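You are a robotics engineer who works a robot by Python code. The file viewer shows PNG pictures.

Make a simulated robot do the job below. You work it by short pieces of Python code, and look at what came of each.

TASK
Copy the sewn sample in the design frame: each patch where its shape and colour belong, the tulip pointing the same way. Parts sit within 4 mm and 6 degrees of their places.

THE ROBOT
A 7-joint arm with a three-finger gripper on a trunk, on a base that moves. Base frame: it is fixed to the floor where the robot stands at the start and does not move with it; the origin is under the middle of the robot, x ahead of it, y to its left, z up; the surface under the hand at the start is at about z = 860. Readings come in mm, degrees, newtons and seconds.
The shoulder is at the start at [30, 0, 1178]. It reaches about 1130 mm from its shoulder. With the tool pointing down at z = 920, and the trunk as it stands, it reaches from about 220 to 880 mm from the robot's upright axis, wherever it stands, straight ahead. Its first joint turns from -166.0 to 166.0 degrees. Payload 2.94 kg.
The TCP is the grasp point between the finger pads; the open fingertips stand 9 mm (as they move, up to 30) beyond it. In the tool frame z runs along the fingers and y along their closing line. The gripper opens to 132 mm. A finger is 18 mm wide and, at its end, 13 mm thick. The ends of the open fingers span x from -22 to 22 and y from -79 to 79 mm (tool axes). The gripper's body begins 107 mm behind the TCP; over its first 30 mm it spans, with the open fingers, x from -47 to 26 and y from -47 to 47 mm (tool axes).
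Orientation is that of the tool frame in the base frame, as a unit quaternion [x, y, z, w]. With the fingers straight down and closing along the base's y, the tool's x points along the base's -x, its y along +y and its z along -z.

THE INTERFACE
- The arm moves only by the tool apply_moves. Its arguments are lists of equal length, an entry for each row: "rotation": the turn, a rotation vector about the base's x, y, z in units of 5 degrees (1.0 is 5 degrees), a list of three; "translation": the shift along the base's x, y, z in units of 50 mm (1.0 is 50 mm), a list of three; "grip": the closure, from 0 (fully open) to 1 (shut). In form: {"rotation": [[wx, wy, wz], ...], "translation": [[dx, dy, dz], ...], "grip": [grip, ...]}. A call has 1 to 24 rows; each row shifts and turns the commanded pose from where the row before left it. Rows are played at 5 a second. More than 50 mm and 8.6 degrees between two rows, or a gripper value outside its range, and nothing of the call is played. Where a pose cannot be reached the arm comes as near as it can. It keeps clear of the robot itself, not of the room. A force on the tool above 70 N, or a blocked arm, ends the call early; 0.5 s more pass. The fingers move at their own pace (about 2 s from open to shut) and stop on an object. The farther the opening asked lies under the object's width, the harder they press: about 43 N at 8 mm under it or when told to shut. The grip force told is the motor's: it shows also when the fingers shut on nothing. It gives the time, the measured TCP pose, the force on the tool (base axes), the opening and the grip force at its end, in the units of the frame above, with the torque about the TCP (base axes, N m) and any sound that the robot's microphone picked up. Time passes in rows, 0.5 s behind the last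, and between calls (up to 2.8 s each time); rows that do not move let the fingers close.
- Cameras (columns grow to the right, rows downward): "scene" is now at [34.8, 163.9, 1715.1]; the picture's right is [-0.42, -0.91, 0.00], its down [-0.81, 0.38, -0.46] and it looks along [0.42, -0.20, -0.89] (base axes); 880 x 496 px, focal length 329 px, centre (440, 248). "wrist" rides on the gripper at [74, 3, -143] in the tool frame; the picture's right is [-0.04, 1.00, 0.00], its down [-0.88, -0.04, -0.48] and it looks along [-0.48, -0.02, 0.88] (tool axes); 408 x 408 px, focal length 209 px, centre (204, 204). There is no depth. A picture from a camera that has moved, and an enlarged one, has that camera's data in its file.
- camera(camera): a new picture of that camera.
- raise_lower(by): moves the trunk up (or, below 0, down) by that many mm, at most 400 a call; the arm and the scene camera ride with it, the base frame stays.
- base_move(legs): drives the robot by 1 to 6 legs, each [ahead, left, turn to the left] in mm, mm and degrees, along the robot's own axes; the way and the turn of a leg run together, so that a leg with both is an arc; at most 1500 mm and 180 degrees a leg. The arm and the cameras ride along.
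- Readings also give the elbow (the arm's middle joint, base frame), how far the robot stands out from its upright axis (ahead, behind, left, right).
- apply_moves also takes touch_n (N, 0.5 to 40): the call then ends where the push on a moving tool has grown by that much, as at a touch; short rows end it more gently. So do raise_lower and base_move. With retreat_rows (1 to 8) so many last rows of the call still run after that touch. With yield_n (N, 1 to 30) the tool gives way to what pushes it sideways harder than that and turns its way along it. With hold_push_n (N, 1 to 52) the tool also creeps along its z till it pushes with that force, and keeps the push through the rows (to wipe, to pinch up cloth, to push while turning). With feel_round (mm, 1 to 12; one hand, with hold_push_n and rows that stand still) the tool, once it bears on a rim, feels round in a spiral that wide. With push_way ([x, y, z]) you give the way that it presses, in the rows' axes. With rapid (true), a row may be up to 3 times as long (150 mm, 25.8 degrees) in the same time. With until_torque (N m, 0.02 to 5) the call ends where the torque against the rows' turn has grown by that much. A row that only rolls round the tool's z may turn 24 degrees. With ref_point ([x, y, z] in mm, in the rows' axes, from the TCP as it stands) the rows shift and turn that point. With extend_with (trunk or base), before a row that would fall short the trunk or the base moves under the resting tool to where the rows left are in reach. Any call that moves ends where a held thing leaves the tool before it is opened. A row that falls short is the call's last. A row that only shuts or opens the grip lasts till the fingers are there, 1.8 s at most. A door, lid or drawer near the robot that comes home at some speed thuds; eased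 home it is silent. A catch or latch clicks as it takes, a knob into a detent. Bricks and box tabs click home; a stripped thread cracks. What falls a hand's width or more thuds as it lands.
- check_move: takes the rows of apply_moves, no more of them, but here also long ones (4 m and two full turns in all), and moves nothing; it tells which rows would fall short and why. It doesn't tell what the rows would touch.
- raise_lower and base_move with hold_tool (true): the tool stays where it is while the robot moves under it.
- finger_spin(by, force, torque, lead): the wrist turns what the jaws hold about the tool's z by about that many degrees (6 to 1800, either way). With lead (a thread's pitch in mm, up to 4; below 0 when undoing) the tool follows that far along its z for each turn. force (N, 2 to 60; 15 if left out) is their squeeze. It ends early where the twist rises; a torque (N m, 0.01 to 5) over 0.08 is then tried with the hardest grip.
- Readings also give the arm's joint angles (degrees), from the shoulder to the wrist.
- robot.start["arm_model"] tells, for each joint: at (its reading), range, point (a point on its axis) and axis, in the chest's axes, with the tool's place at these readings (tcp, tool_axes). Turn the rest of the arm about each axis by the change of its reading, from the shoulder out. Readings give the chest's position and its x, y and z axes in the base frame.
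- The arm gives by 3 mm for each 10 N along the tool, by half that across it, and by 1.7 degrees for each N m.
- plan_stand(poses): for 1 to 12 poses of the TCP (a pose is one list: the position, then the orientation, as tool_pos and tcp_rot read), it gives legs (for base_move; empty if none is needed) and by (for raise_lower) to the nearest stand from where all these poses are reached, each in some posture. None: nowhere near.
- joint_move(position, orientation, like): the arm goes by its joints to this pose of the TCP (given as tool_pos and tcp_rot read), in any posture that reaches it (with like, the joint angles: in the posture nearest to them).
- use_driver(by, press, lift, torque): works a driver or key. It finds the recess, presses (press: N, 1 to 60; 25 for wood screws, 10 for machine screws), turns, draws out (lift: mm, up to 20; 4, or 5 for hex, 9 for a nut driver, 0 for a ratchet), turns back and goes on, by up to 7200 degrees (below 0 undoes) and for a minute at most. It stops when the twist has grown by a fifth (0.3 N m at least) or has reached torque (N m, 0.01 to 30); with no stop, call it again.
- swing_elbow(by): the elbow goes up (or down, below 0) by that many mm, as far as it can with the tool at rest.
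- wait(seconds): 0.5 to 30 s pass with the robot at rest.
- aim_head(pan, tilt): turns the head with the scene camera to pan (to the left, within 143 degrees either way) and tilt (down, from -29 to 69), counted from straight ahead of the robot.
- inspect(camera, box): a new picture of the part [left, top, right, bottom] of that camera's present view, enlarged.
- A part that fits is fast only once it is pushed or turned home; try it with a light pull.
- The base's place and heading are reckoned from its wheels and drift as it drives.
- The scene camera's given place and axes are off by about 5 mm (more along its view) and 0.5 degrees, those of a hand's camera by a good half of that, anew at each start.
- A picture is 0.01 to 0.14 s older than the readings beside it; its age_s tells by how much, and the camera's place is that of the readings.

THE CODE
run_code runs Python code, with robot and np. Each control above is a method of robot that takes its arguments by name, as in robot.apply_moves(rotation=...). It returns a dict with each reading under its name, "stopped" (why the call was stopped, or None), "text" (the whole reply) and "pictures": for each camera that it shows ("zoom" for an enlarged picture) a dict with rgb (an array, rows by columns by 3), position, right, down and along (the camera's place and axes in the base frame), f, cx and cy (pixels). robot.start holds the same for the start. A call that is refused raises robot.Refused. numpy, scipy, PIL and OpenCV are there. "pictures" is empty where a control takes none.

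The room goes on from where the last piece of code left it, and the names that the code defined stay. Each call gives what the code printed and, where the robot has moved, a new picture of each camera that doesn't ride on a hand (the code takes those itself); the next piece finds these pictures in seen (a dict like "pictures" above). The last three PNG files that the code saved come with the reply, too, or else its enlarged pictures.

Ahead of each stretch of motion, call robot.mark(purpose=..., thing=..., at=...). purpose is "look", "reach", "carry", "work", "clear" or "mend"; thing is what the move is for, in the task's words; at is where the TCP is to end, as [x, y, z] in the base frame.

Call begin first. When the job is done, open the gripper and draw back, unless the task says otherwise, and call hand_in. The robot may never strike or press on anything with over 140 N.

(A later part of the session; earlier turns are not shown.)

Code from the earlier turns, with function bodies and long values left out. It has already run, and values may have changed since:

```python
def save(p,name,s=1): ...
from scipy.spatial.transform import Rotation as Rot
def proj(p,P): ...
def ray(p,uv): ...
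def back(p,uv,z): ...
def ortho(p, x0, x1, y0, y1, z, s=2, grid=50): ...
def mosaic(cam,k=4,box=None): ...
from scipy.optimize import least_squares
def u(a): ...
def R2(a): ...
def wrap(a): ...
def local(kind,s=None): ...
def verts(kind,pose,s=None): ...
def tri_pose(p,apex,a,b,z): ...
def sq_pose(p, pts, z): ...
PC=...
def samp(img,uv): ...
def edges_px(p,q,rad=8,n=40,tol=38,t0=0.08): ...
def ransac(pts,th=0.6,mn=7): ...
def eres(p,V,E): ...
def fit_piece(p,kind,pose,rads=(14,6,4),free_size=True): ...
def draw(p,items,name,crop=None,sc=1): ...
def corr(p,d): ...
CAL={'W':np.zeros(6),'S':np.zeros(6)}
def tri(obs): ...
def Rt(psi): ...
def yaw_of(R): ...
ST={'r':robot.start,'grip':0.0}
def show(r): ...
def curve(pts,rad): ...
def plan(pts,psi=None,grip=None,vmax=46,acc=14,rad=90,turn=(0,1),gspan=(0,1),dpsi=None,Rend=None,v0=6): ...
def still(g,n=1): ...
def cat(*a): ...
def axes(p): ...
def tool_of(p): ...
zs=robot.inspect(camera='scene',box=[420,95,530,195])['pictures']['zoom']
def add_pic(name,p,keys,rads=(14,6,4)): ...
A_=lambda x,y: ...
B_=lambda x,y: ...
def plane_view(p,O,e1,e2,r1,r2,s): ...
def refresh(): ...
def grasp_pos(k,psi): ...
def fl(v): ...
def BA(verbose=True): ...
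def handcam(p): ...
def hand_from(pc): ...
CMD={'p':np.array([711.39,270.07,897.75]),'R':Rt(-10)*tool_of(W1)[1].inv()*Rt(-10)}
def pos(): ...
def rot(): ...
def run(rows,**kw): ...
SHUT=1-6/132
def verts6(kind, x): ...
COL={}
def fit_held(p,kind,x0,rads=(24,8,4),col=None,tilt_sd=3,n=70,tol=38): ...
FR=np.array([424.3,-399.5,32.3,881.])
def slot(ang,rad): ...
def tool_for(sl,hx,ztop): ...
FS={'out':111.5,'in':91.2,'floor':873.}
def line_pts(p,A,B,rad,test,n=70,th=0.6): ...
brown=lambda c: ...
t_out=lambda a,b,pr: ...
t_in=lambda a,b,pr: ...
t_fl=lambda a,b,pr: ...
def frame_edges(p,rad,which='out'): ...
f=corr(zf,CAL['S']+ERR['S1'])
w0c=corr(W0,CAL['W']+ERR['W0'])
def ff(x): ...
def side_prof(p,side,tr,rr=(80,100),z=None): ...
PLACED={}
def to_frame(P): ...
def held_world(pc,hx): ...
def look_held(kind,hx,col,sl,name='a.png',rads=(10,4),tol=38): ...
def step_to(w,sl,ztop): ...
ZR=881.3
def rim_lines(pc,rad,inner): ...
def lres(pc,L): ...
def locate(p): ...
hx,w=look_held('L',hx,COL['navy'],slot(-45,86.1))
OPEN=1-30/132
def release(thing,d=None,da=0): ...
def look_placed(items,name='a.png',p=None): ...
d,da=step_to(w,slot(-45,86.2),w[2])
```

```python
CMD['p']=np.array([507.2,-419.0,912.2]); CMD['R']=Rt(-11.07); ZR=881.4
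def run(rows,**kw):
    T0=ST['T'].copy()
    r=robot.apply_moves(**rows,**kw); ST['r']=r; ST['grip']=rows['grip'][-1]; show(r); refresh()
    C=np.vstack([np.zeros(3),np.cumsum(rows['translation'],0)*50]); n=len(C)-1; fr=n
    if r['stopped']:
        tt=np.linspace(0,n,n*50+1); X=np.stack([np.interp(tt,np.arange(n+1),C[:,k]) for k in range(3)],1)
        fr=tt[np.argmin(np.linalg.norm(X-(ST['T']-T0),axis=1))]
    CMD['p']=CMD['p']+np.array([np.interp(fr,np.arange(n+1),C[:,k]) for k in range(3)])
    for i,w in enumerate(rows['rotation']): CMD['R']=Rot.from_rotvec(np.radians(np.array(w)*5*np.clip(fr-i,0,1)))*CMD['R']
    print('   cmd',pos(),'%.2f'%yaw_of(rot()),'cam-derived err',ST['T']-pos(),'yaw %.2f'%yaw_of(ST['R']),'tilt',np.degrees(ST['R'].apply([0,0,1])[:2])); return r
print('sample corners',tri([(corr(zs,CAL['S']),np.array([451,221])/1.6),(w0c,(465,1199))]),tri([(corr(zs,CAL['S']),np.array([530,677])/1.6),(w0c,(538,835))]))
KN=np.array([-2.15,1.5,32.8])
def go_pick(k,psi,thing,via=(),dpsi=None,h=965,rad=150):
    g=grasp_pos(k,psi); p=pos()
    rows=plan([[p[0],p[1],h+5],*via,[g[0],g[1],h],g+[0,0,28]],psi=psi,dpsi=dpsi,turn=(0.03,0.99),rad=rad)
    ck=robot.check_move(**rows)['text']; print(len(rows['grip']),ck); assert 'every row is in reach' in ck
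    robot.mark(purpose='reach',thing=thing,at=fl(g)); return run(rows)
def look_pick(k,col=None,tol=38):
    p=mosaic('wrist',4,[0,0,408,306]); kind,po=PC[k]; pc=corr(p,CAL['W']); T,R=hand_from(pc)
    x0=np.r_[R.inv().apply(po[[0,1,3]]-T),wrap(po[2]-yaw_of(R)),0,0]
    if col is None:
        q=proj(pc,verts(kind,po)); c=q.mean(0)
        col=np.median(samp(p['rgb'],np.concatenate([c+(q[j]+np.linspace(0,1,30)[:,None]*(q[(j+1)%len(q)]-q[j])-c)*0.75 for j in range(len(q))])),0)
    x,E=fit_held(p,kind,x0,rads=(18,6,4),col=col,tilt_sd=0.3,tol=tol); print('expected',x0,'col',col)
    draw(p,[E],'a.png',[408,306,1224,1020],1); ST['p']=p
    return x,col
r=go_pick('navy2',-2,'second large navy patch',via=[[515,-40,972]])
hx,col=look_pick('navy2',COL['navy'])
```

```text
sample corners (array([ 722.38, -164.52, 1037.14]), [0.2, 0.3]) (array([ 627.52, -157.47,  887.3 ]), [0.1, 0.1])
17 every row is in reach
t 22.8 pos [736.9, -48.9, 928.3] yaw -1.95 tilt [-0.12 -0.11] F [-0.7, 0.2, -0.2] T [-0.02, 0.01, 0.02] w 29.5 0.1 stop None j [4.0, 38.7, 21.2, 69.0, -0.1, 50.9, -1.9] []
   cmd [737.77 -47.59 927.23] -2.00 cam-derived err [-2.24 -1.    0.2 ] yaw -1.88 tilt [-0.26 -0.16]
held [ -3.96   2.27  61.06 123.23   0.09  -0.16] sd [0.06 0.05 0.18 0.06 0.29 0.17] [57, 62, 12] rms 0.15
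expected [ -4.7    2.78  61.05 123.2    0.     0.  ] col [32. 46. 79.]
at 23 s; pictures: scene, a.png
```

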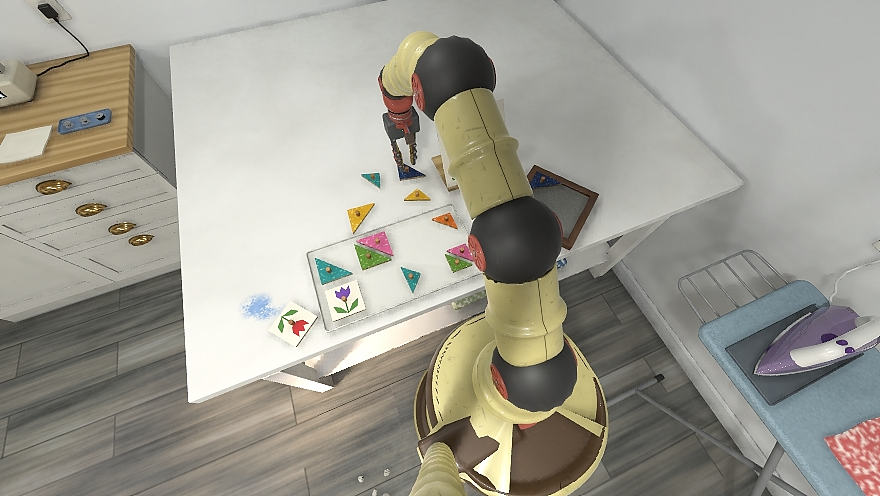

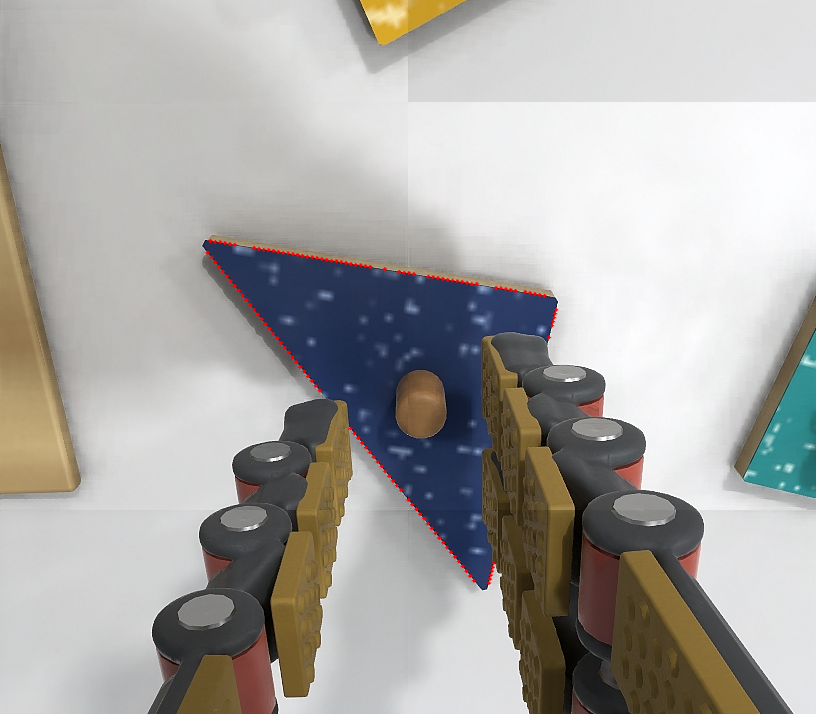

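```python
def grab(k,hx,col,tol=38):
    d=rot().apply(hx[:3]-KN); print('d',d); assert np.abs(d[:2]).max()<7 and -33<d[2]<-23
    p=pos()
    r=run(cat(plan([p+[d[0],d[1],d[2]*0.55],p+d],vmax=10,acc=4,v0=3),still(SHUT,1)))
    assert 9<r['gripper_width']<13.5 and not r['stopped']
    pic=mosaic('wrist',4,[0,0,408,306])
    x,E=fit_held(pic,PC[k][0],np.r_[KN,hx[3],0,0],col=col,tilt_sd=1,tol=tol); draw(pic,[E],'b.png',[408,400,1224,1100],1)
    return x
def carry(sl,hx,thing,via=(),dpsi=None,h=972,rad=150,above=16):
    t,psi=tool_for(sl,hx,ZR+above); t=t+[0.6,0.9,-1.6]; p=pos()
    dp=wrap(psi-yaw_of(rot()))
    if dpsi is not None: dp=dpsi+wrap(dp-dpsi)
    rows=plan([[p[0],p[1],h-8],*via,[t[0],t[1],h],t],dpsi=dp,turn=(0.03,0.99),rad=rad)
    ck=robot.check_move(**rows)['text']; print(len(rows['grip']),ck); assert 'every row is in reach' in ck
    robot.mark(purpose='carry',thing=thing,at=fl(t-[0,0,above])); return run(rows)
hx=grab('navy2',hx,col)
r=carry(slot(45,84.0),hx,'second large navy patch',via=[[520,-50,975]])
hx,w=look_held('L',hx,col,slot(45,86.1))
```

```text
d [  1.84   0.71 -28.26]
t 24.9 pos [738.6, -47.2, 901.0] yaw -1.95 tilt [-0.12 -0.23] F [-0.5, -0.8, -0.1] T [-0.01, 0.01, 0.01] w 10.2 20.0 stop None j [3.9, 41.0, 21.9, 67.9, -0.2, 49.1, -1.8] []
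   cmd [739.61 -46.88 898.97] -2.00 cam-derived err [-2.59 -0.41 -0.18] yaw -1.95 tilt [-0.3 -0.2]
held [ -2.17   1.55  32.89 125.73   0.19  -0.16] sd [0.09 0.09 0.24 0.24 0.95 0.27] [59, 43, 13] rms 0.13
16 every row is in reach
t 29.2 pos [440.3, -318.0, 930.0] yaw -48.16 tilt [0. 0.] F [-0.2, 1.3, -0.7] T [0.01, -0.03, -0.05] w 10.2 19.5 stop None j [37.9, 13.8, 33.3, 98.2, -0.1, 34.5, 10.3] []
   cmd [ 440.37 -316.67  928.69] -48.30 cam-derived err [ 1.06 -0.28  0.79] yaw -48.12 tilt [-0.09 -0.12]
locate [-1.2  -0.94 -0.79  0.    0.06 -0.03] sd [0.18 0.25 0.13] [87, 70, 70, 70, 31, 31, 43] rms 0.06
held [ -2.07   1.57  32.79 126.12   0.34  -0.05] sd [0.16 0.16 0.46 0.47 1.93 0.39] [56, 31, 14] rms 0.15
hx [ -2.09   1.6   32.86 126.04   0.01  -0.02] rms 0.15 hand-cmd [-0.5   0.11  1.12] 0.27
piece [ 442.39 -317.14  896.95   78.01] err to slot (frame axes) [-0.92 -0.63] 0.58 corner z [896.82 897.08 896.94]
at 29 s; pictures: scene, b.png, a.png
```

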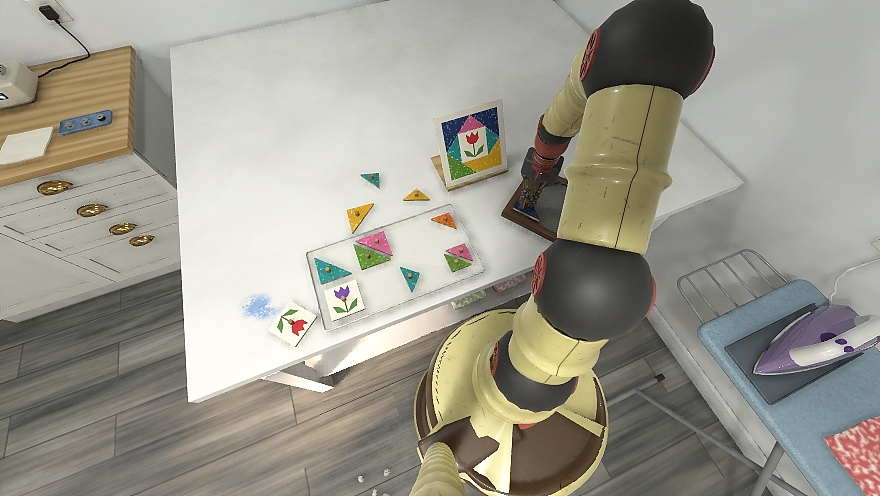

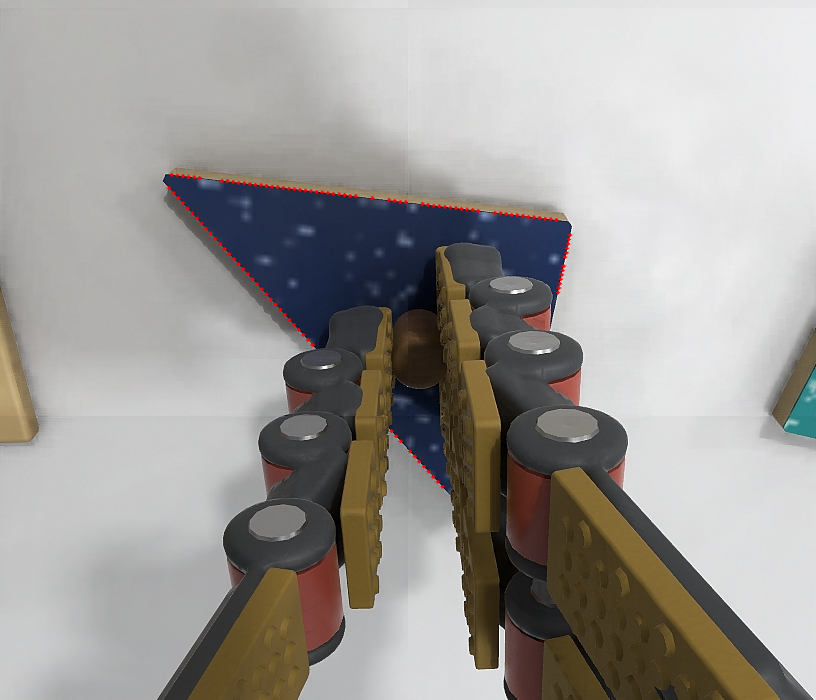

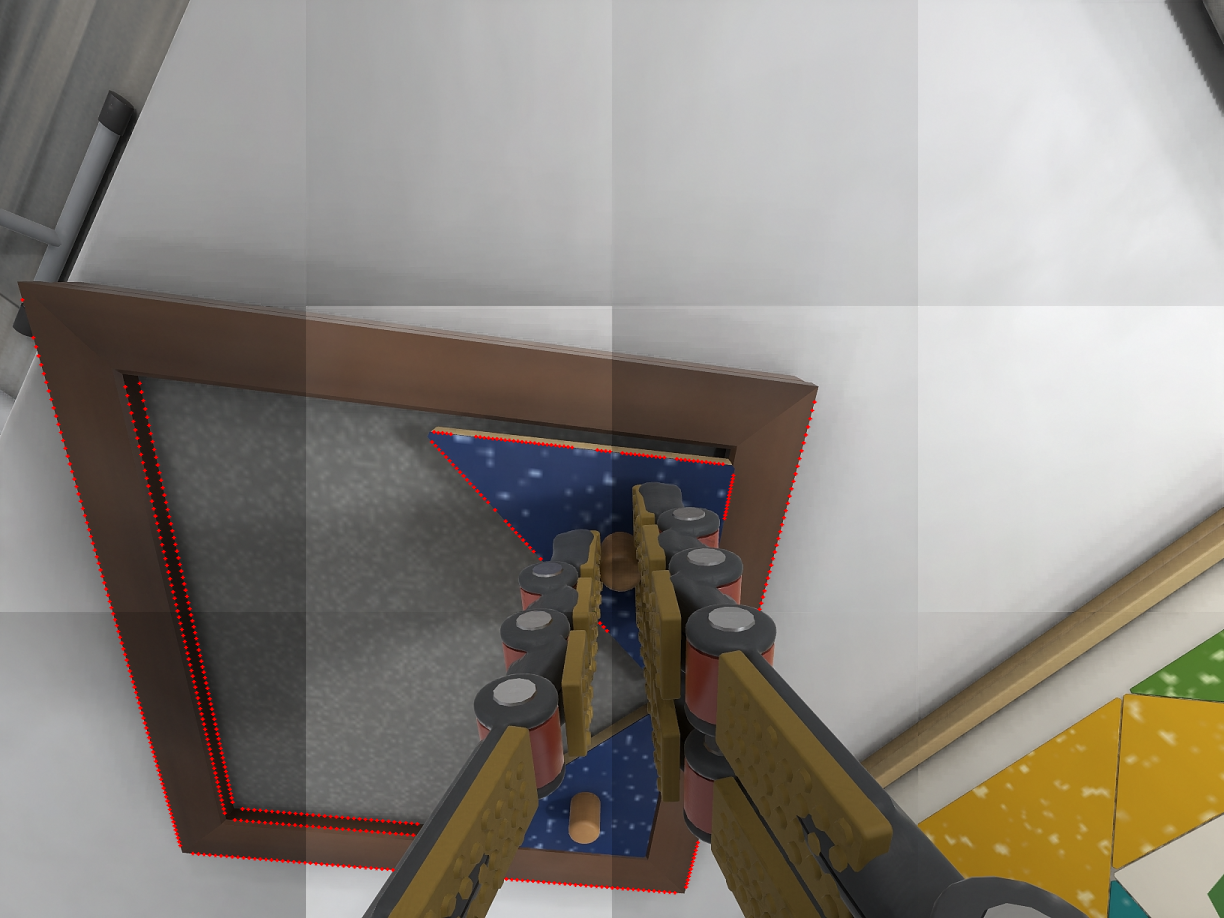

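```python
def lower(w,sl,dz=0.8):
    d,da=step_to(w,sl,ZR+dz); print('lower',d,da); assert np.abs(d[:2]).max()<6 and abs(da)<6
    return run(plan([pos()+[d[0],d[1],d[2]*0.4],pos()+d],dpsi=da,vmax=4.5,acc=1.5,v0=1.5,turn=(0,0.55),rad=3),touch_n=4)
def snug(w,sl,dz=0.1):
    d,da=step_to(w,sl,ZR+dz); print('snug',d,da); assert np.abs(d).max()<6 and abs(da)<3
    return run(plan([pos()+d],dpsi=da,vmax=1.5,acc=0.5,v0=1.2),touch_n=7)
r=lower(w,slot(45,84.0))
hx,w=look_held('L',hx,col,slot(45,86.1))
if not r['stopped'] and w[2]<ZR+2:
    r=snug(w,slot(45,86.2))
    hx,w=look_held('L',hx,col,slot(45,86.1))
```

```text
lower [ -0.02  -1.02 -14.75] -0.5793024914072475
t 30.7 pos [441.7, -320.0, 916.5] yaw -48.52 tilt [-0.26 -0.01] F [0.9, 0.1, -0.2] T [-0.01, 0.0, 0.03] w 10.2 20.2 stop None j [37.9, 15.1, 33.9, 97.6, -0.1, 33.2, 10.7] []
   cmd [ 440.35 -317.69  913.95] -48.88 cam-derived err [ 0.74 -0.15  0.16] yaw -48.50 tilt [-0.11  0.04]
locate [-0.16 -0.35 -1.56 -0.04 -0.04  0.05] sd [0.24 0.23 0.13] [79, 70, 70, 43, 29, 31, 43] rms 0.07
held [ -2.03   1.59  32.62 126.18   0.34  -0.06] sd [0.17 0.16 0.46 0.47 1.94 0.39] [55, 31, 14] rms 0.20
hx [ -2.06   1.62  32.7  126.1    0.01  -0.03] rms 0.20 hand-cmd [-0.06  0.51  1.5 ] 0.36
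piece [ 442.77 -317.69  882.74   77.58] err to slot (frame axes) [-0.89 -1.3 ] 0.15 corner z [882.66 882.91 882.65]
snug [ 0.08  1.68 -1.24] -0.1492595390955671
t 31.8 pos [439.9, -318.7, 915.7] yaw -48.52 tilt [-0.15 -0.06] F [0.3, -0.9, 0.5] T [-0.01, -0.01, -0.04] w 10.2 19.5 stop None j [37.8, 14.9, 34.1, 97.9, -0.1, 32.9, 10.9] []
   cmd [ 440.43 -316.02  912.71] -49.03 cam-derived err [-0.43  0.11  1.13] yaw -48.57 tilt [-0.04 -0.04]
locate [-0.28 -0.27 -0.61 -0.01 -0.03  0.03] sd [0.3  0.23 0.15] [79, 70, 70, 34, 29, 29, 42] rms 0.05
held [ -1.98   1.49  32.57 126.22   1.02   0.52] sd [0.18 0.15 0.52 0.48 1.93 0.47] [43, 21, 14] rms 0.24
hx [ -2.07   1.57  32.79 125.98   0.03   0.5 ] rms 0.24 hand-cmd [-1.03  0.37  1.63] 0.46
piece [ 441.88 -316.23  881.55   77.42] err to slot (frame axes) [-0.86  0.41] -0.01 corner z [881.68 882.   880.96]
at 32 s; pictures: scene, a.png
```

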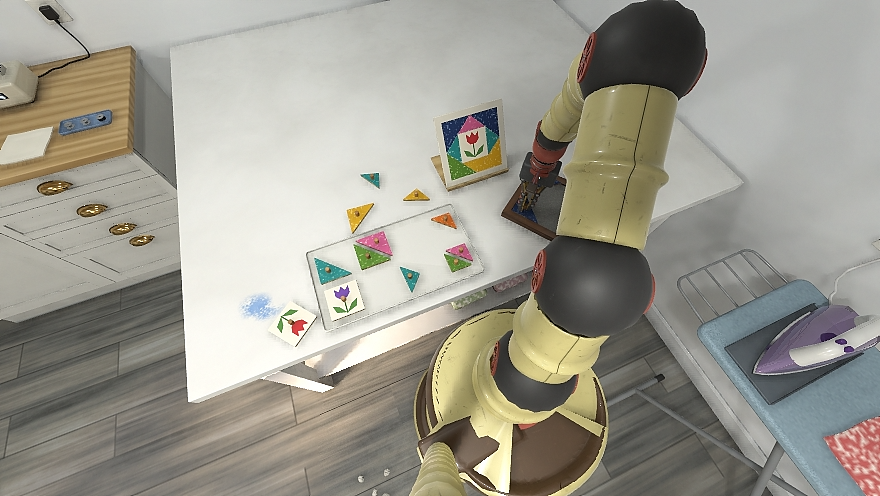

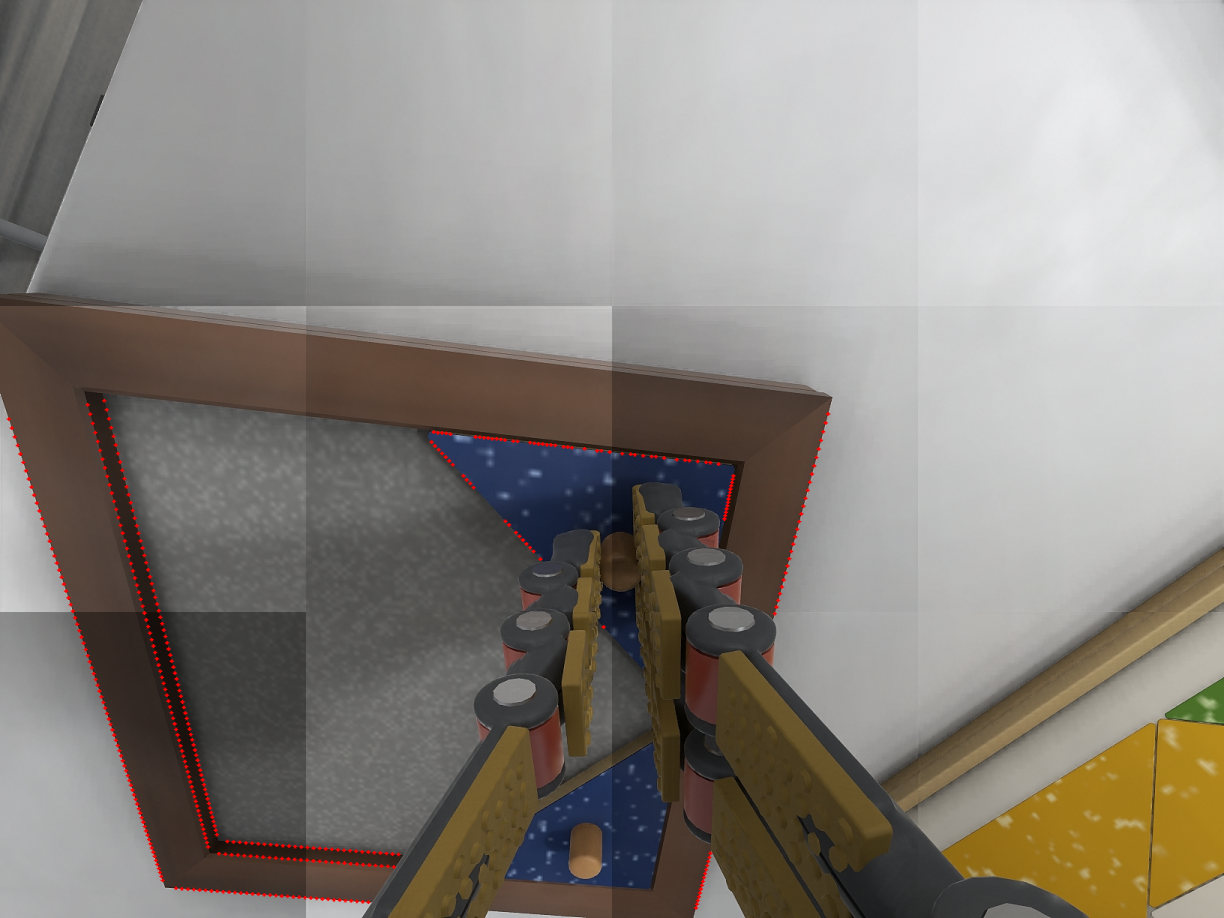

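```python
release('second large navy patch',np.r_[0.9*u(FR[2]),0],0)
PLACED['navy2']=('L',COL['navy'],slot(45,86.1),np.r_[slot(45,86.1),ZR])
look_placed(['navy2','navy1'],'b.png')
assert np.linalg.norm(PLACED['navy2'][3][:2]-slot(45,86.1)[:2])<1.0
r=go_pick('grnL',-40,'large green patch')
hx,col=look_pick('grnL',tol=28)
```

```text
t 32.1 pos [439.8, -318.6, 915.8] yaw -48.52 tilt [-0.15 -0.06] F [1.1, -1.5, -0.8] T [-0.06, -0.04, -0.08] w 10.2 19.8 stop None j [37.8, 14.9, 34.1, 98.0, -0.2, 32.8, 11.0] []
   cmd [ 441.19 -315.53  912.71] -49.03 cam-derived err [-1.36 -0.18  1.22] yaw -48.61 tilt [-0.01 -0.11]
t 33.2 pos [439.0, -316.2, 915.8] yaw -48.67 tilt [-0.15 -0.06] F [1.0, -0.1, -0.7] T [0.0, -0.01, 0.01] w 29.7 0.1 stop None j [37.8, 14.8, 34.1, 98.0, -0.2, 32.9, 11.1] []
   cmd [ 441.19 -315.53  912.71] -49.03 cam-derived err [-1.45  0.8   0.02] yaw -48.57 tilt [-0.14 -0.01]
locate [-0.54  0.47 -1.68 -0.08 -0.06  0.13] sd [0.32 0.22 0.14] [79, 70, 70, 31, 24, 24, 51] rms 0.06
navy2 err [-0.88  0.28] 0.05 z 881.08 [36, 20, 9] rms 0.27
navy1 err [-0.    1.03] -0.02 z 881.98 [53, 44, 42] rms 0.15
16 every row is in reach
t 37.4 pos [489.2, 172.6, 933.2] yaw -39.88 tilt [ 0.22 -0.08] F [-0.6, 0.5, -0.3] T [-0.01, -0.01, 0.02] w 29.7 0.0 stop None j [-20.6, 9.5, 35.0, 102.5, -0.1, 32.5, 60.5] []
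   cmd [487.85 173.67 931.22] -40.00 cam-derived err [0.27 0.08 1.03] yaw -39.84 tilt [0.15 0.04]
held [ -3.08   1.4   61.85 172.03  -0.09   0.05] sd [0.07 0.03 0.28 0.07 0.22 0.28] [65, 30, 29] rms 0.13
expected [ -1.96   1.16  61.92 172.16   0.     0.  ] col [ 87.84 126.5   60.78]
at 37 s; pictures: scene, b.png, a.png
```

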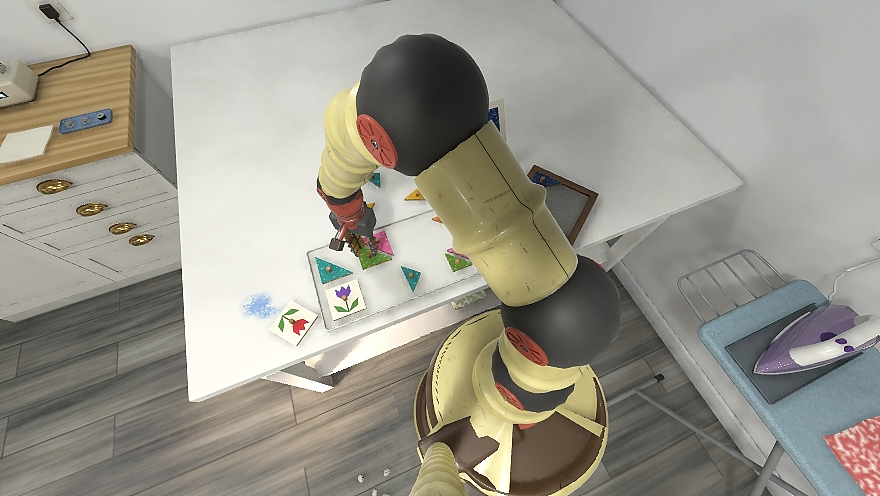

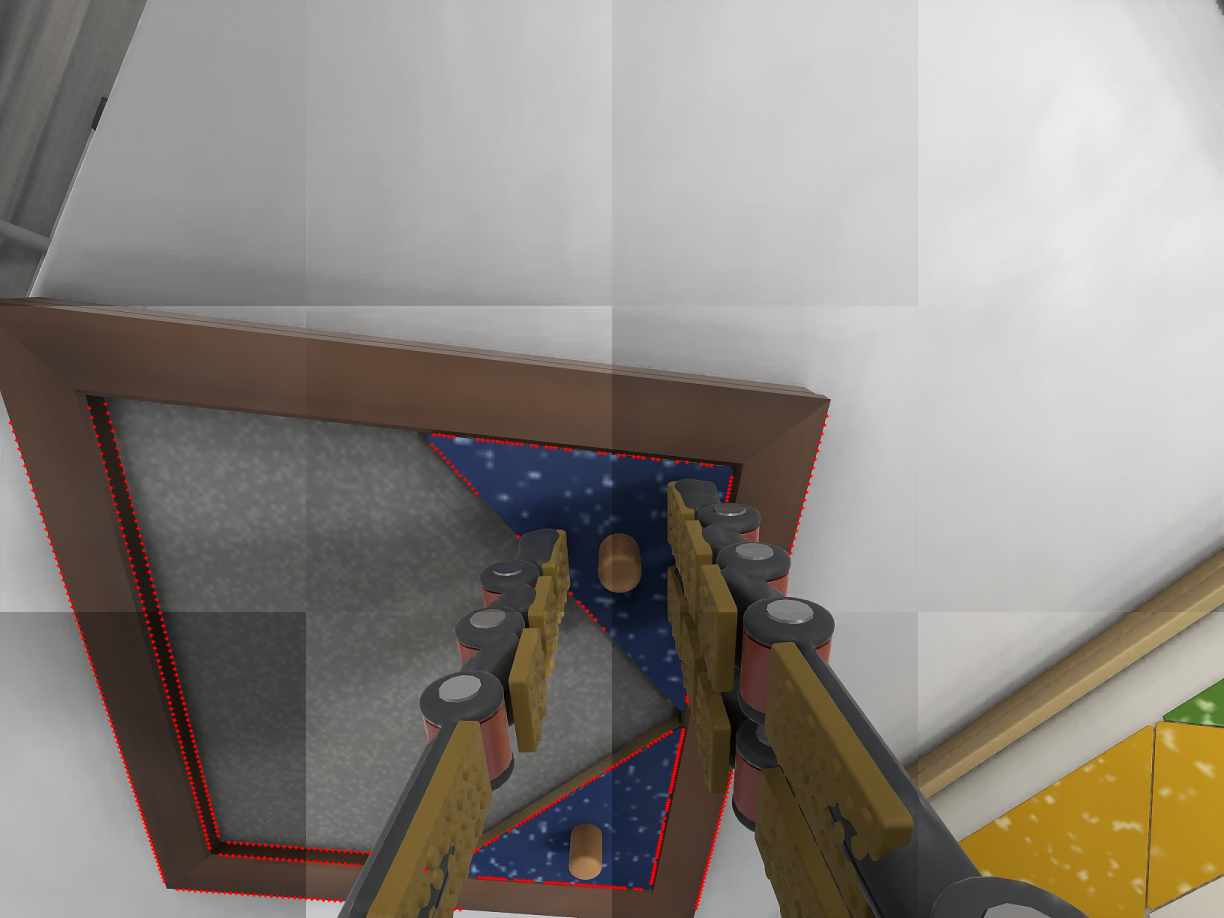

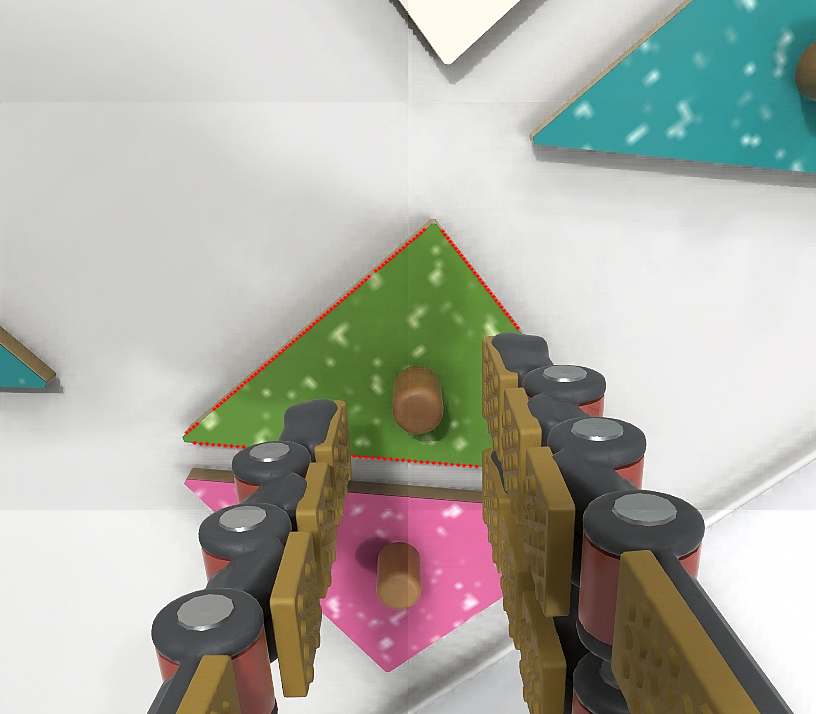

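```python
COL['grn']=col
hx=grab('grnL',hx,col,tol=28)
r=carry(slot(135,84.0),hx,'large green patch')
hx,w=look_held('L',hx,col,slot(135,86.1),tol=28)
```

```text
d [  0.65  -0.67 -29.05]
t 39.9 pos [487.7, 172.2, 903.5] yaw -39.77 tilt [-0.08 -0.22] F [0.0, 0.1, -0.2] T [-0.01, -0.04, 0.02] w 10.1 18.3 stop None j [-20.6, 12.2, 36.6, 101.4, -0.3, 29.6, 60.6] []
   cmd [488.5  173.   902.17] -40.00 cam-derived err [-0.39  0.2  -0.06] yaw -39.80 tilt [-0.1 -0.2]
held [ -2.05   1.48  31.74 168.74   0.17   0.14] sd [0.07 0.03 0.27 0.05 0.2  0.35] [66, 24, 55] rms 0.13
18 every row is in reach
t 44.6 pos [340.7, -382.8, 928.4] yaw -1.49 tilt [0. 0.] F [-0.4, -0.2, -0.6] T [0.01, -0.04, 0.01] w 10.1 18.0 stop None j [51.1, 10.7, 35.5, 101.3, 0.2, 32.4, -49.9] []
   cmd [ 340.62 -382.4   927.54] -1.31 cam-derived err [-2.65  1.16 -0.43] yaw -1.20 tilt [-0.1   0.03]
locate [-1.87  1.55 -0.18 -0.13 -0.03  0.21] sd [0.86 0.76 0.99] [48, 35, 36, 20] rms 0.04
held [ -2.13   1.53  31.63 168.82   0.25   0.12] sd [0.08 0.03 0.32 0.05 0.23 0.46] [30, 21, 56] rms 0.20
hx [ -2.15   1.53  31.71 168.8    0.16   0.08] rms 0.20 hand-cmd [-1.25 -0.8   0.7 ] -0.04
piece [ 341.57 -381.71  896.54  167.45] err to slot (frame axes) [ 1.12 -1.06] 0.02 corner z [896.6  896.33 896.69]
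at 45 s; pictures: scene, b.png, a.png
```

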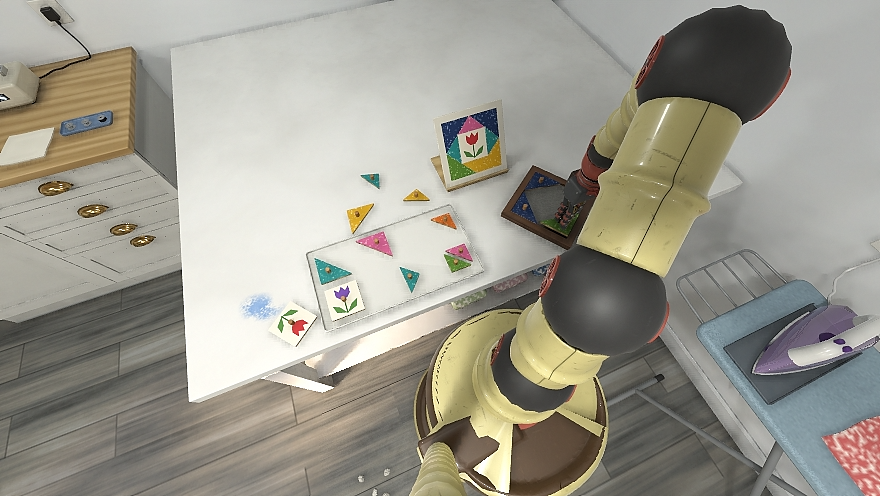

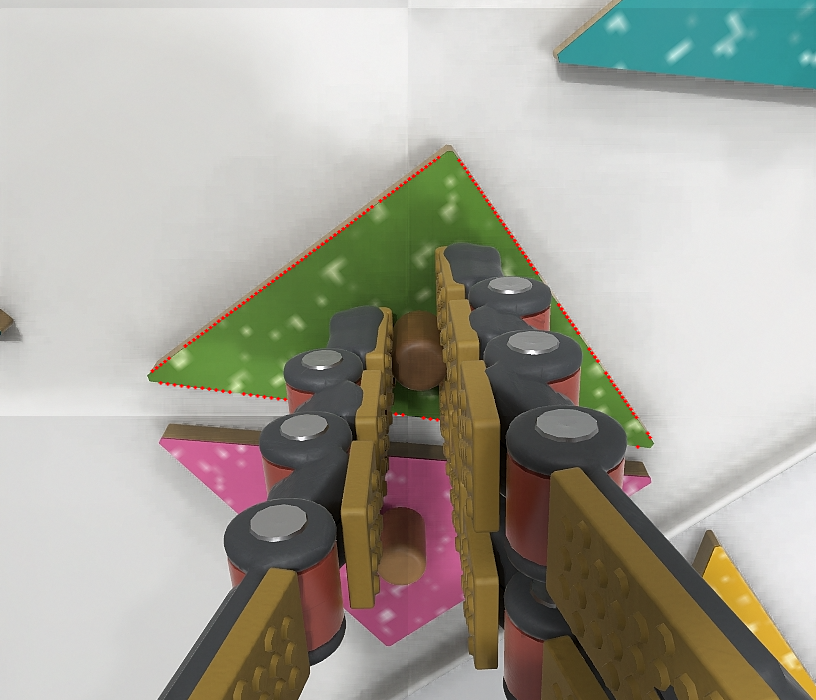

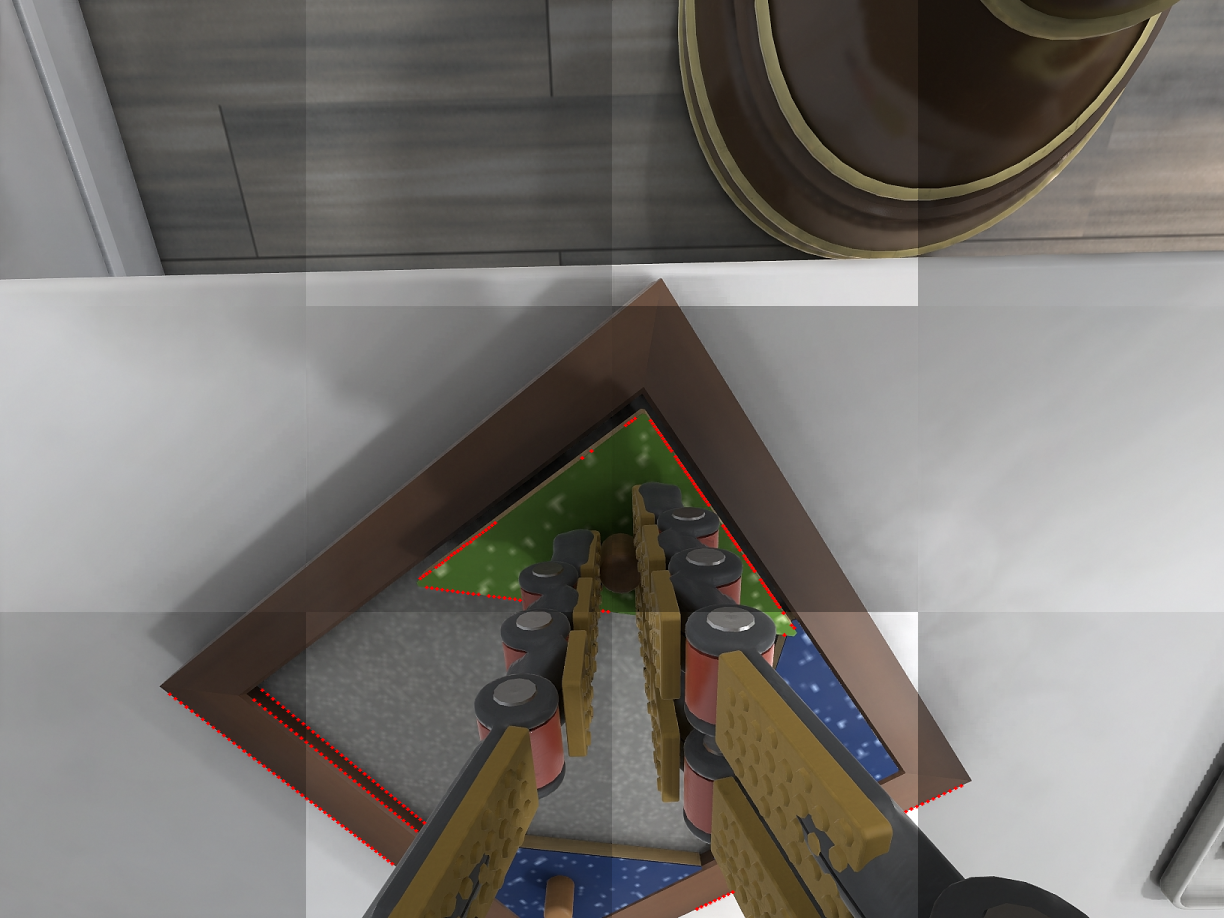

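```python
brown=lambda c:(c[:,0]>1.08*c[:,1])&(c[:,1]>c[:,2]*0.95)&(c[:,0]<175)&(c[:,0]<2.6*c[:,2]+8)
t_out=lambda a,b,pr:(pr.mean(1),brown(a)&(b.min(1)>a.mean(1)+15))
t_ch=lambda a,b,pr:(pr[:,0],brown(b)&brown(a)&(b[:,0]>a[:,0]+6))
def rim_lines(pc,rad,inner):
    L=[]
    for i in range(4):
        def seg(r,z): V=verts('F',np.r_[FR[:3],z],r); return V[i],V[(i+1)%4]
        A,B=seg(FS['out'],FR[3]); d=(B-A)/np.linalg.norm(B-A); o=np.array([d[1],-d[0],0]); inside=-(pc['position']-A)@o
        if inside>0: L.append((A,B,line_pts(pc,A,B,rad,t_out,n=90),1 if inside>10 else 0.5,'out%d'%i))
        elif inner<2:
            A,B=seg(112.0,860.5); L.append((A,B,line_pts(pc,A,B,rad,t_out,n=90),0.1,'bot%d'%i))
        if inner:
            A,B=seg(92.1,FR[3]); L.append((A,B,line_pts(pc,A,B,3.5,t_ch),0.7,'cht%d'%i))
        if inner and inside>50:
            A,B=seg(90.6,FR[3]-1.5); L.append((A,B,line_pts(pc,A,B,3.5,t_ch),0.7,'chb%d'%i))
            A,B=seg(90.6,873.0); L.append((A,B,line_pts(pc,A,B,5,lambda a,b,pr:((pr[:,0]-pr[:,1]*1.15),brown(b)&(np.ptp(a,axis=1)<0.15*a.mean(1))),th=0.9),0.3,'fl%d'%i))
    return [l for l in L if len(l[2])]
def lres(pc,L):
    r=[]
    for A,B,e,wt,_ in L:
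        n=np.cross(A-pc['position'],B-pc['position']); n/=np.hypot(n@pc['right'],n@pc['down'])
        r.append(ray(pc,e)@n*pc['f']*wt)
    return np.concatenate(r) if r else np.zeros(0)
def locate(p):
    e=np.zeros(6)
    for rad,inner in ((20,0),(6,1),(5,2)):
        L=rim_lines(corr(p,CAL['W']+e),rad,inner)
        o=least_squares(lambda e:np.r_[lres(corr(p,CAL['W']+e),L),e[:3]/1.2,e[3:]/0.15],e,loss='cauchy' if inner else 'soft_l1'); e=o.x
    sd=np.sqrt(np.diag(np.linalg.pinv(o.jac.T@o.jac))); pc=corr(p,CAL['W']+e)
    print('locate',e,'sd',sd[:3],' '.join('%s:%d(%.1f)'%(x[4],len(x[2]),lres(pc,[x]).mean()/x[3]) for x in L))
    return pc,[x[2] for x in L]
hx,w=look_held('L',hx,col,slot(135,86.1),tol=28)
```

```text
locate [-1.67  1.6  -0.16 -0.12 -0.06  0.22] sd [0.14 0.33 0.13] out0:90(0.0) cht0:70(-0.0) cht1:52(-0.0) out2:48(0.0) chb2:35(-0.0) fl2:36(-0.1) out3:20(-0.0) cht3:6(0.0)
held [ -2.16   1.53  31.71 168.8    0.19   0.02] sd [0.08 0.03 0.32 0.05 0.23 0.46] [30, 21, 55] rms 0.20
hx [ -2.17   1.53  31.77 168.79   0.12  -0.01] rms 0.20 hand-cmd [-1.2 -0.7  0.7] -0.07
piece [ 341.63 -381.63  896.47  167.41] err to slot (frame axes) [ 1.21 -1.03] -0.02 corner z [896.47 896.35 896.6 ]
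at 45 s; pictures: a.png
```

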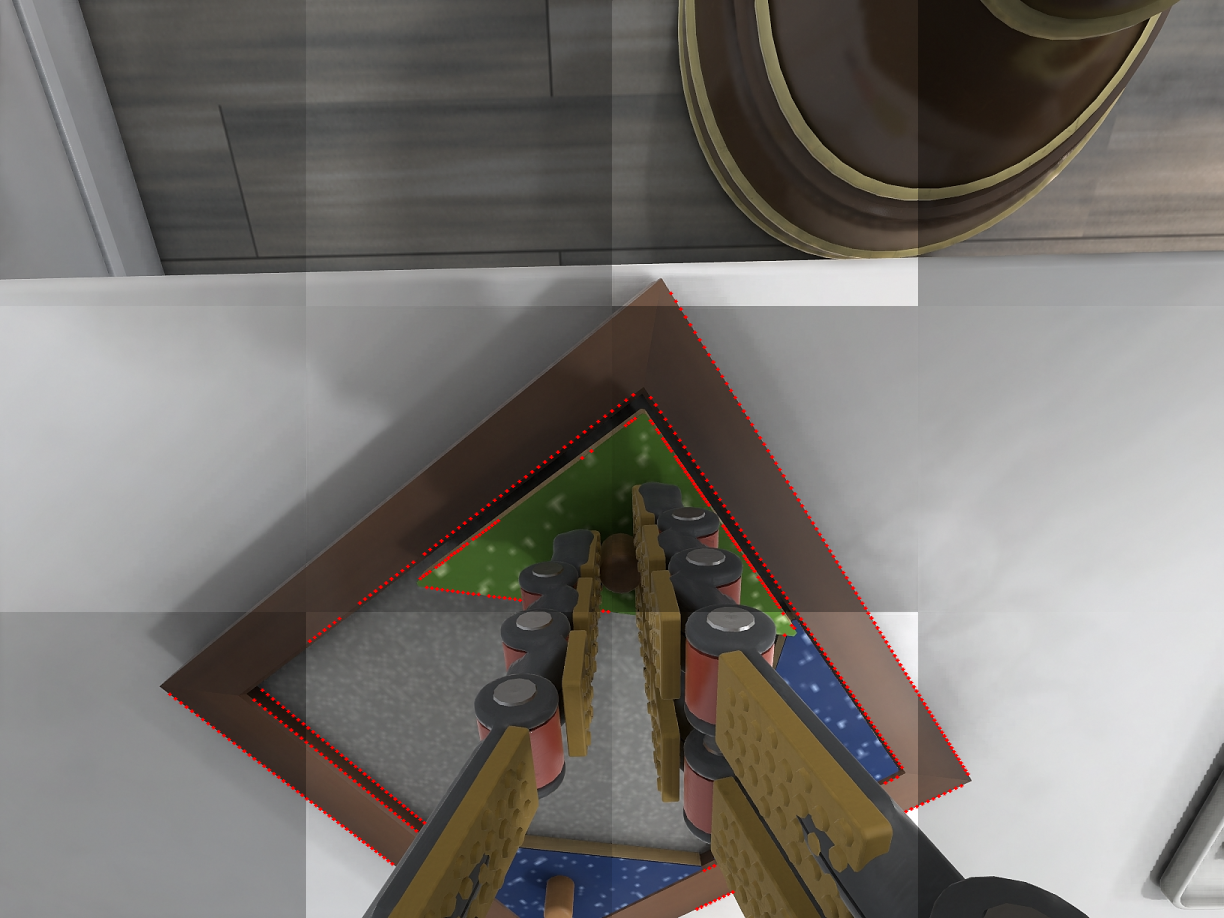

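```python
r=lower(w,slot(135,84.0))
hx,w=look_held('L',hx,col,slot(135,86.1),tol=28)
if not r['stopped'] and w[2]<ZR+2.5:
    r=snug(w,slot(135,86.7),0.3)
    hx,w=look_held('L',hx,col,slot(135,86.1),tol=28)
```

```text
lower [  0.47  -0.24 -14.27] 0.02253504385907945
t 46.4 pos [340.1, -384.0, 915.3] yaw -1.49 tilt [0. 0.] F [-0.1, -0.2, 0.1] T [-0.02, 0.01, -0.01] w 10.1 17.8 stop None j [51.2, 11.9, 36.2, 100.7, 0.2, 31.0, -50.0] []
   cmd [ 341.09 -382.64  913.27] -1.29 cam-derived err [-0.18 -0.02  0.57] yaw -1.33 tilt [-0.   -0.03]
locate [-1.82 -0.47 -1.02 -0.01  0.06  0.14] sd [0.13 0.3  0.13] out0:90(0.0) cht0:70(-0.0) cht1:49(-0.0) out2:47(0.0) chb2:34(-0.0) fl2:34(-0.1) out3:10(-0.0) cht3:8(-0.0)
held [ -1.79   1.91  30.71 168.81   0.21   0.44] sd [0.1  0.04 0.4  0.08 0.3  0.55] [27, 18, 27] rms 0.13
hx [ -1.81   1.92  30.84 168.78   0.1    0.3 ] rms 0.14 hand-cmd [-1.23 -1.53  1.34] -0.09
piece [ 341.73 -382.29  883.77  167.41] err to slot (frame axes) [ 0.95 -1.64] -0.03 corner z [883.99 883.61 883.71]
snug [-2.27  1.01 -2.07] 0.026271531329143727
t 47.4 pos [340.1, -382.9, 913.2] yaw -1.49 tilt [0. 0.] F [0.0, 0.0, 0.2] T [-0.03, -0.04, -0.04] w 10.1 18.0 stop None j [51.2, 11.8, 36.4, 101.0, 0.2, 30.6, -50.0] []
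   cmd [ 338.83 -381.63  911.2 ] -1.26 cam-derived err [-0.56  0.79  0.72] yaw -1.39 tilt [ 0.06 -0.11]
locate [-1.97  0.81 -0.64 -0.    0.13  0.12] sd [0.15 0.31 0.15] out0:90(-0.0) cht0:70(0.0) cht1:46(-0.0) out2:47(0.0) chb2:34(-0.1) fl2:34(-0.1) out3:9(-0.2) cht3:9(0.9) fl3:6(1.1)
held [ -2.26   1.55  31.78 168.79   0.2    0.34] sd [0.07 0.03 0.3  0.05 0.22 0.41] [39, 20, 58] rms 0.11
hx [ -2.28   1.55  31.86 168.78   0.12   0.26] rms 0.11 hand-cmd [-0.33 -0.77  1.77] -0.13
piece [ 340.85 -380.92  881.1   167.39] err to slot (frame axes) [ 0.93 -0.01] -0.05 corner z [881.25 880.96 881.09]
at 47 s; pictures: scene, a.png
```

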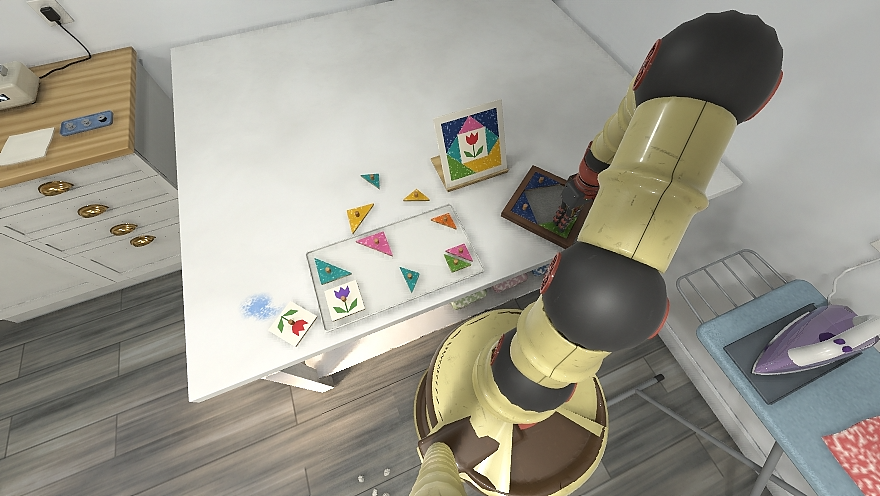

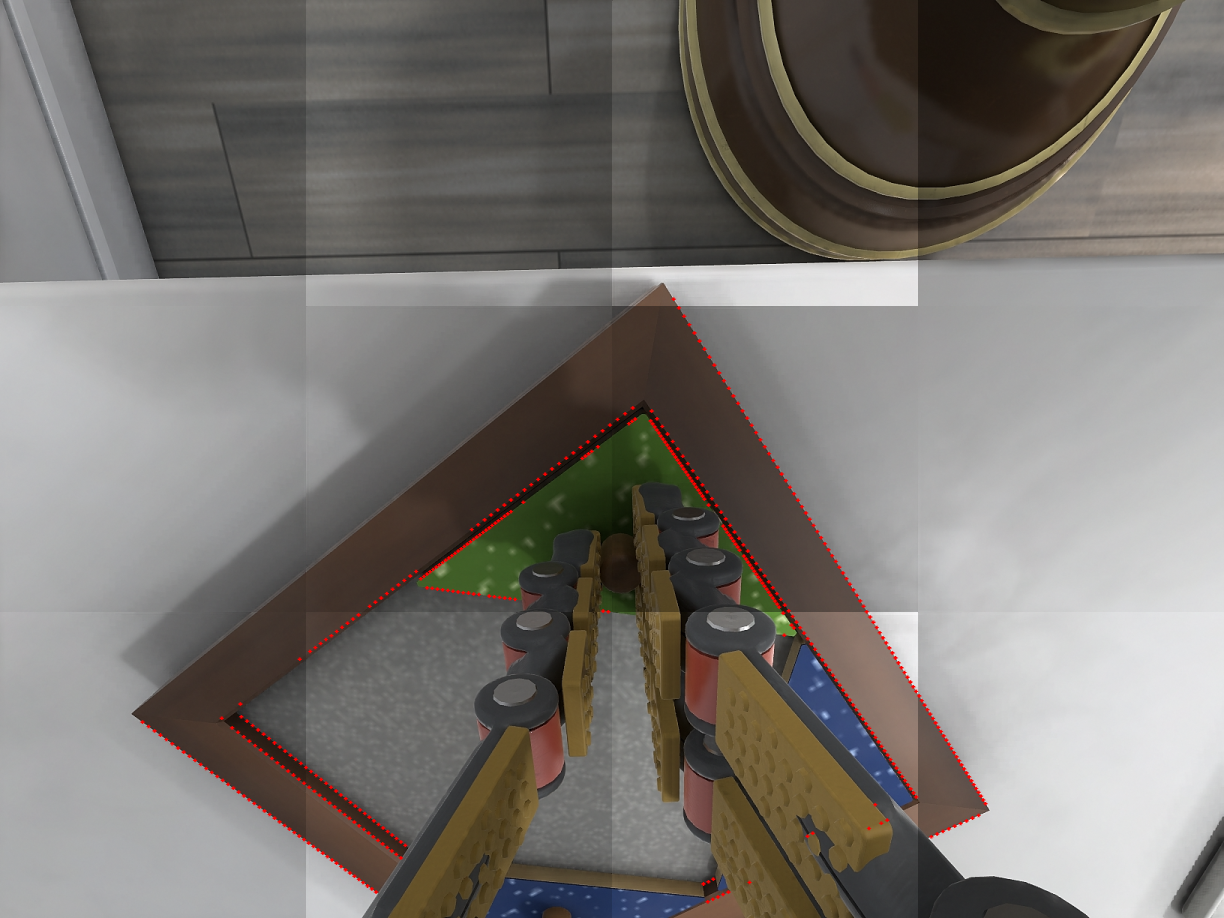

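```python
release('large green patch',np.r_[-1.5*u(FR[2]),0],0)
PLACED['grnL']=('L',COL['grn'],slot(135,86.1),np.r_[slot(135,86.1),ZR])
look_placed(['grnL'],'b.png')
assert np.linalg.norm(PLACED['grnL'][3][:2]-slot(135,86.1)[:2])<1.2
r=go_pick('yelL',45,'large yellow patch',via=[[490,-90,972]])
hx,col=look_pick('yelL')
```

```text
t 47.8 pos [336.9, -382.6, 912.9] yaw -0.80 tilt [0.   0.11] F [0.6, 0.9, 0.4] T [0.01, -0.03, -0.05] w 10.1 17.9 stop None j [51.3, 11.9, 36.3, 100.9, 0.2, 30.7, -50.7] []
   cmd [ 337.56 -382.43  911.2 ] -1.26 cam-derived err [0.61 0.49 2.  ] yaw -0.80 tilt [-0.03 -0.01]
t 48.8 pos [337.1, -383.9, 913.7] yaw -0.92 tilt [0.   0.11] F [0.2, 0.2, 0.0] T [-0.02, -0.02, 0.03] w 29.5 0.0 stop None j [51.4, 11.9, 36.3, 100.9, 0.2, 30.8, -50.8] []
   cmd [ 337.56 -382.43  911.2 ] -1.26 cam-derived err [-1.84 -1.08  1.47] yaw -0.81 tilt [-0.05  0.12]
locate [-0.28  1.    0.34 -0.01 -0.01  0.14] sd [0.15 0.34 0.15] out0:90(-0.0) cht0:8(0.0) cht1:49(0.0) out2:42(0.0) chb2:28(-0.1) fl2:28(-0.1) out3:5(0.0) cht3:14(-0.0)
grnL err [-0.48 -0.31] 0.04 z 881.42 [39, 24, 0] rms 0.22
19 every row is in reach
t 53.8 pos [643.2, 152.1, 929.4] yaw 45.18 tilt [0.02 0.26] F [-0.7, -0.6, 0.0] T [0.03, 0.02, 0.02] w 29.5 0.0 stop None j [-13.8, 26.9, 28.6, 80.8, 0.2, 43.3, -31.5] []
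   cmd [643.13 152.96 927.23] 45.00 cam-derived err [-1.6  -1.82  0.09] yaw 45.11 tilt [-0.08 -0.06]
held [-4.16  2.45 62.36 -6.56 -0.03 -0.08] sd [0.06 0.07 0.16 0.09 0.3  0.15] [34, 60, 47] rms 0.17
expected [-4.75  1.66 60.96 -6.51  0.    0.  ] col [198.38 153.94  44.04]
at 54 s; pictures: scene, b.png, a.png
```

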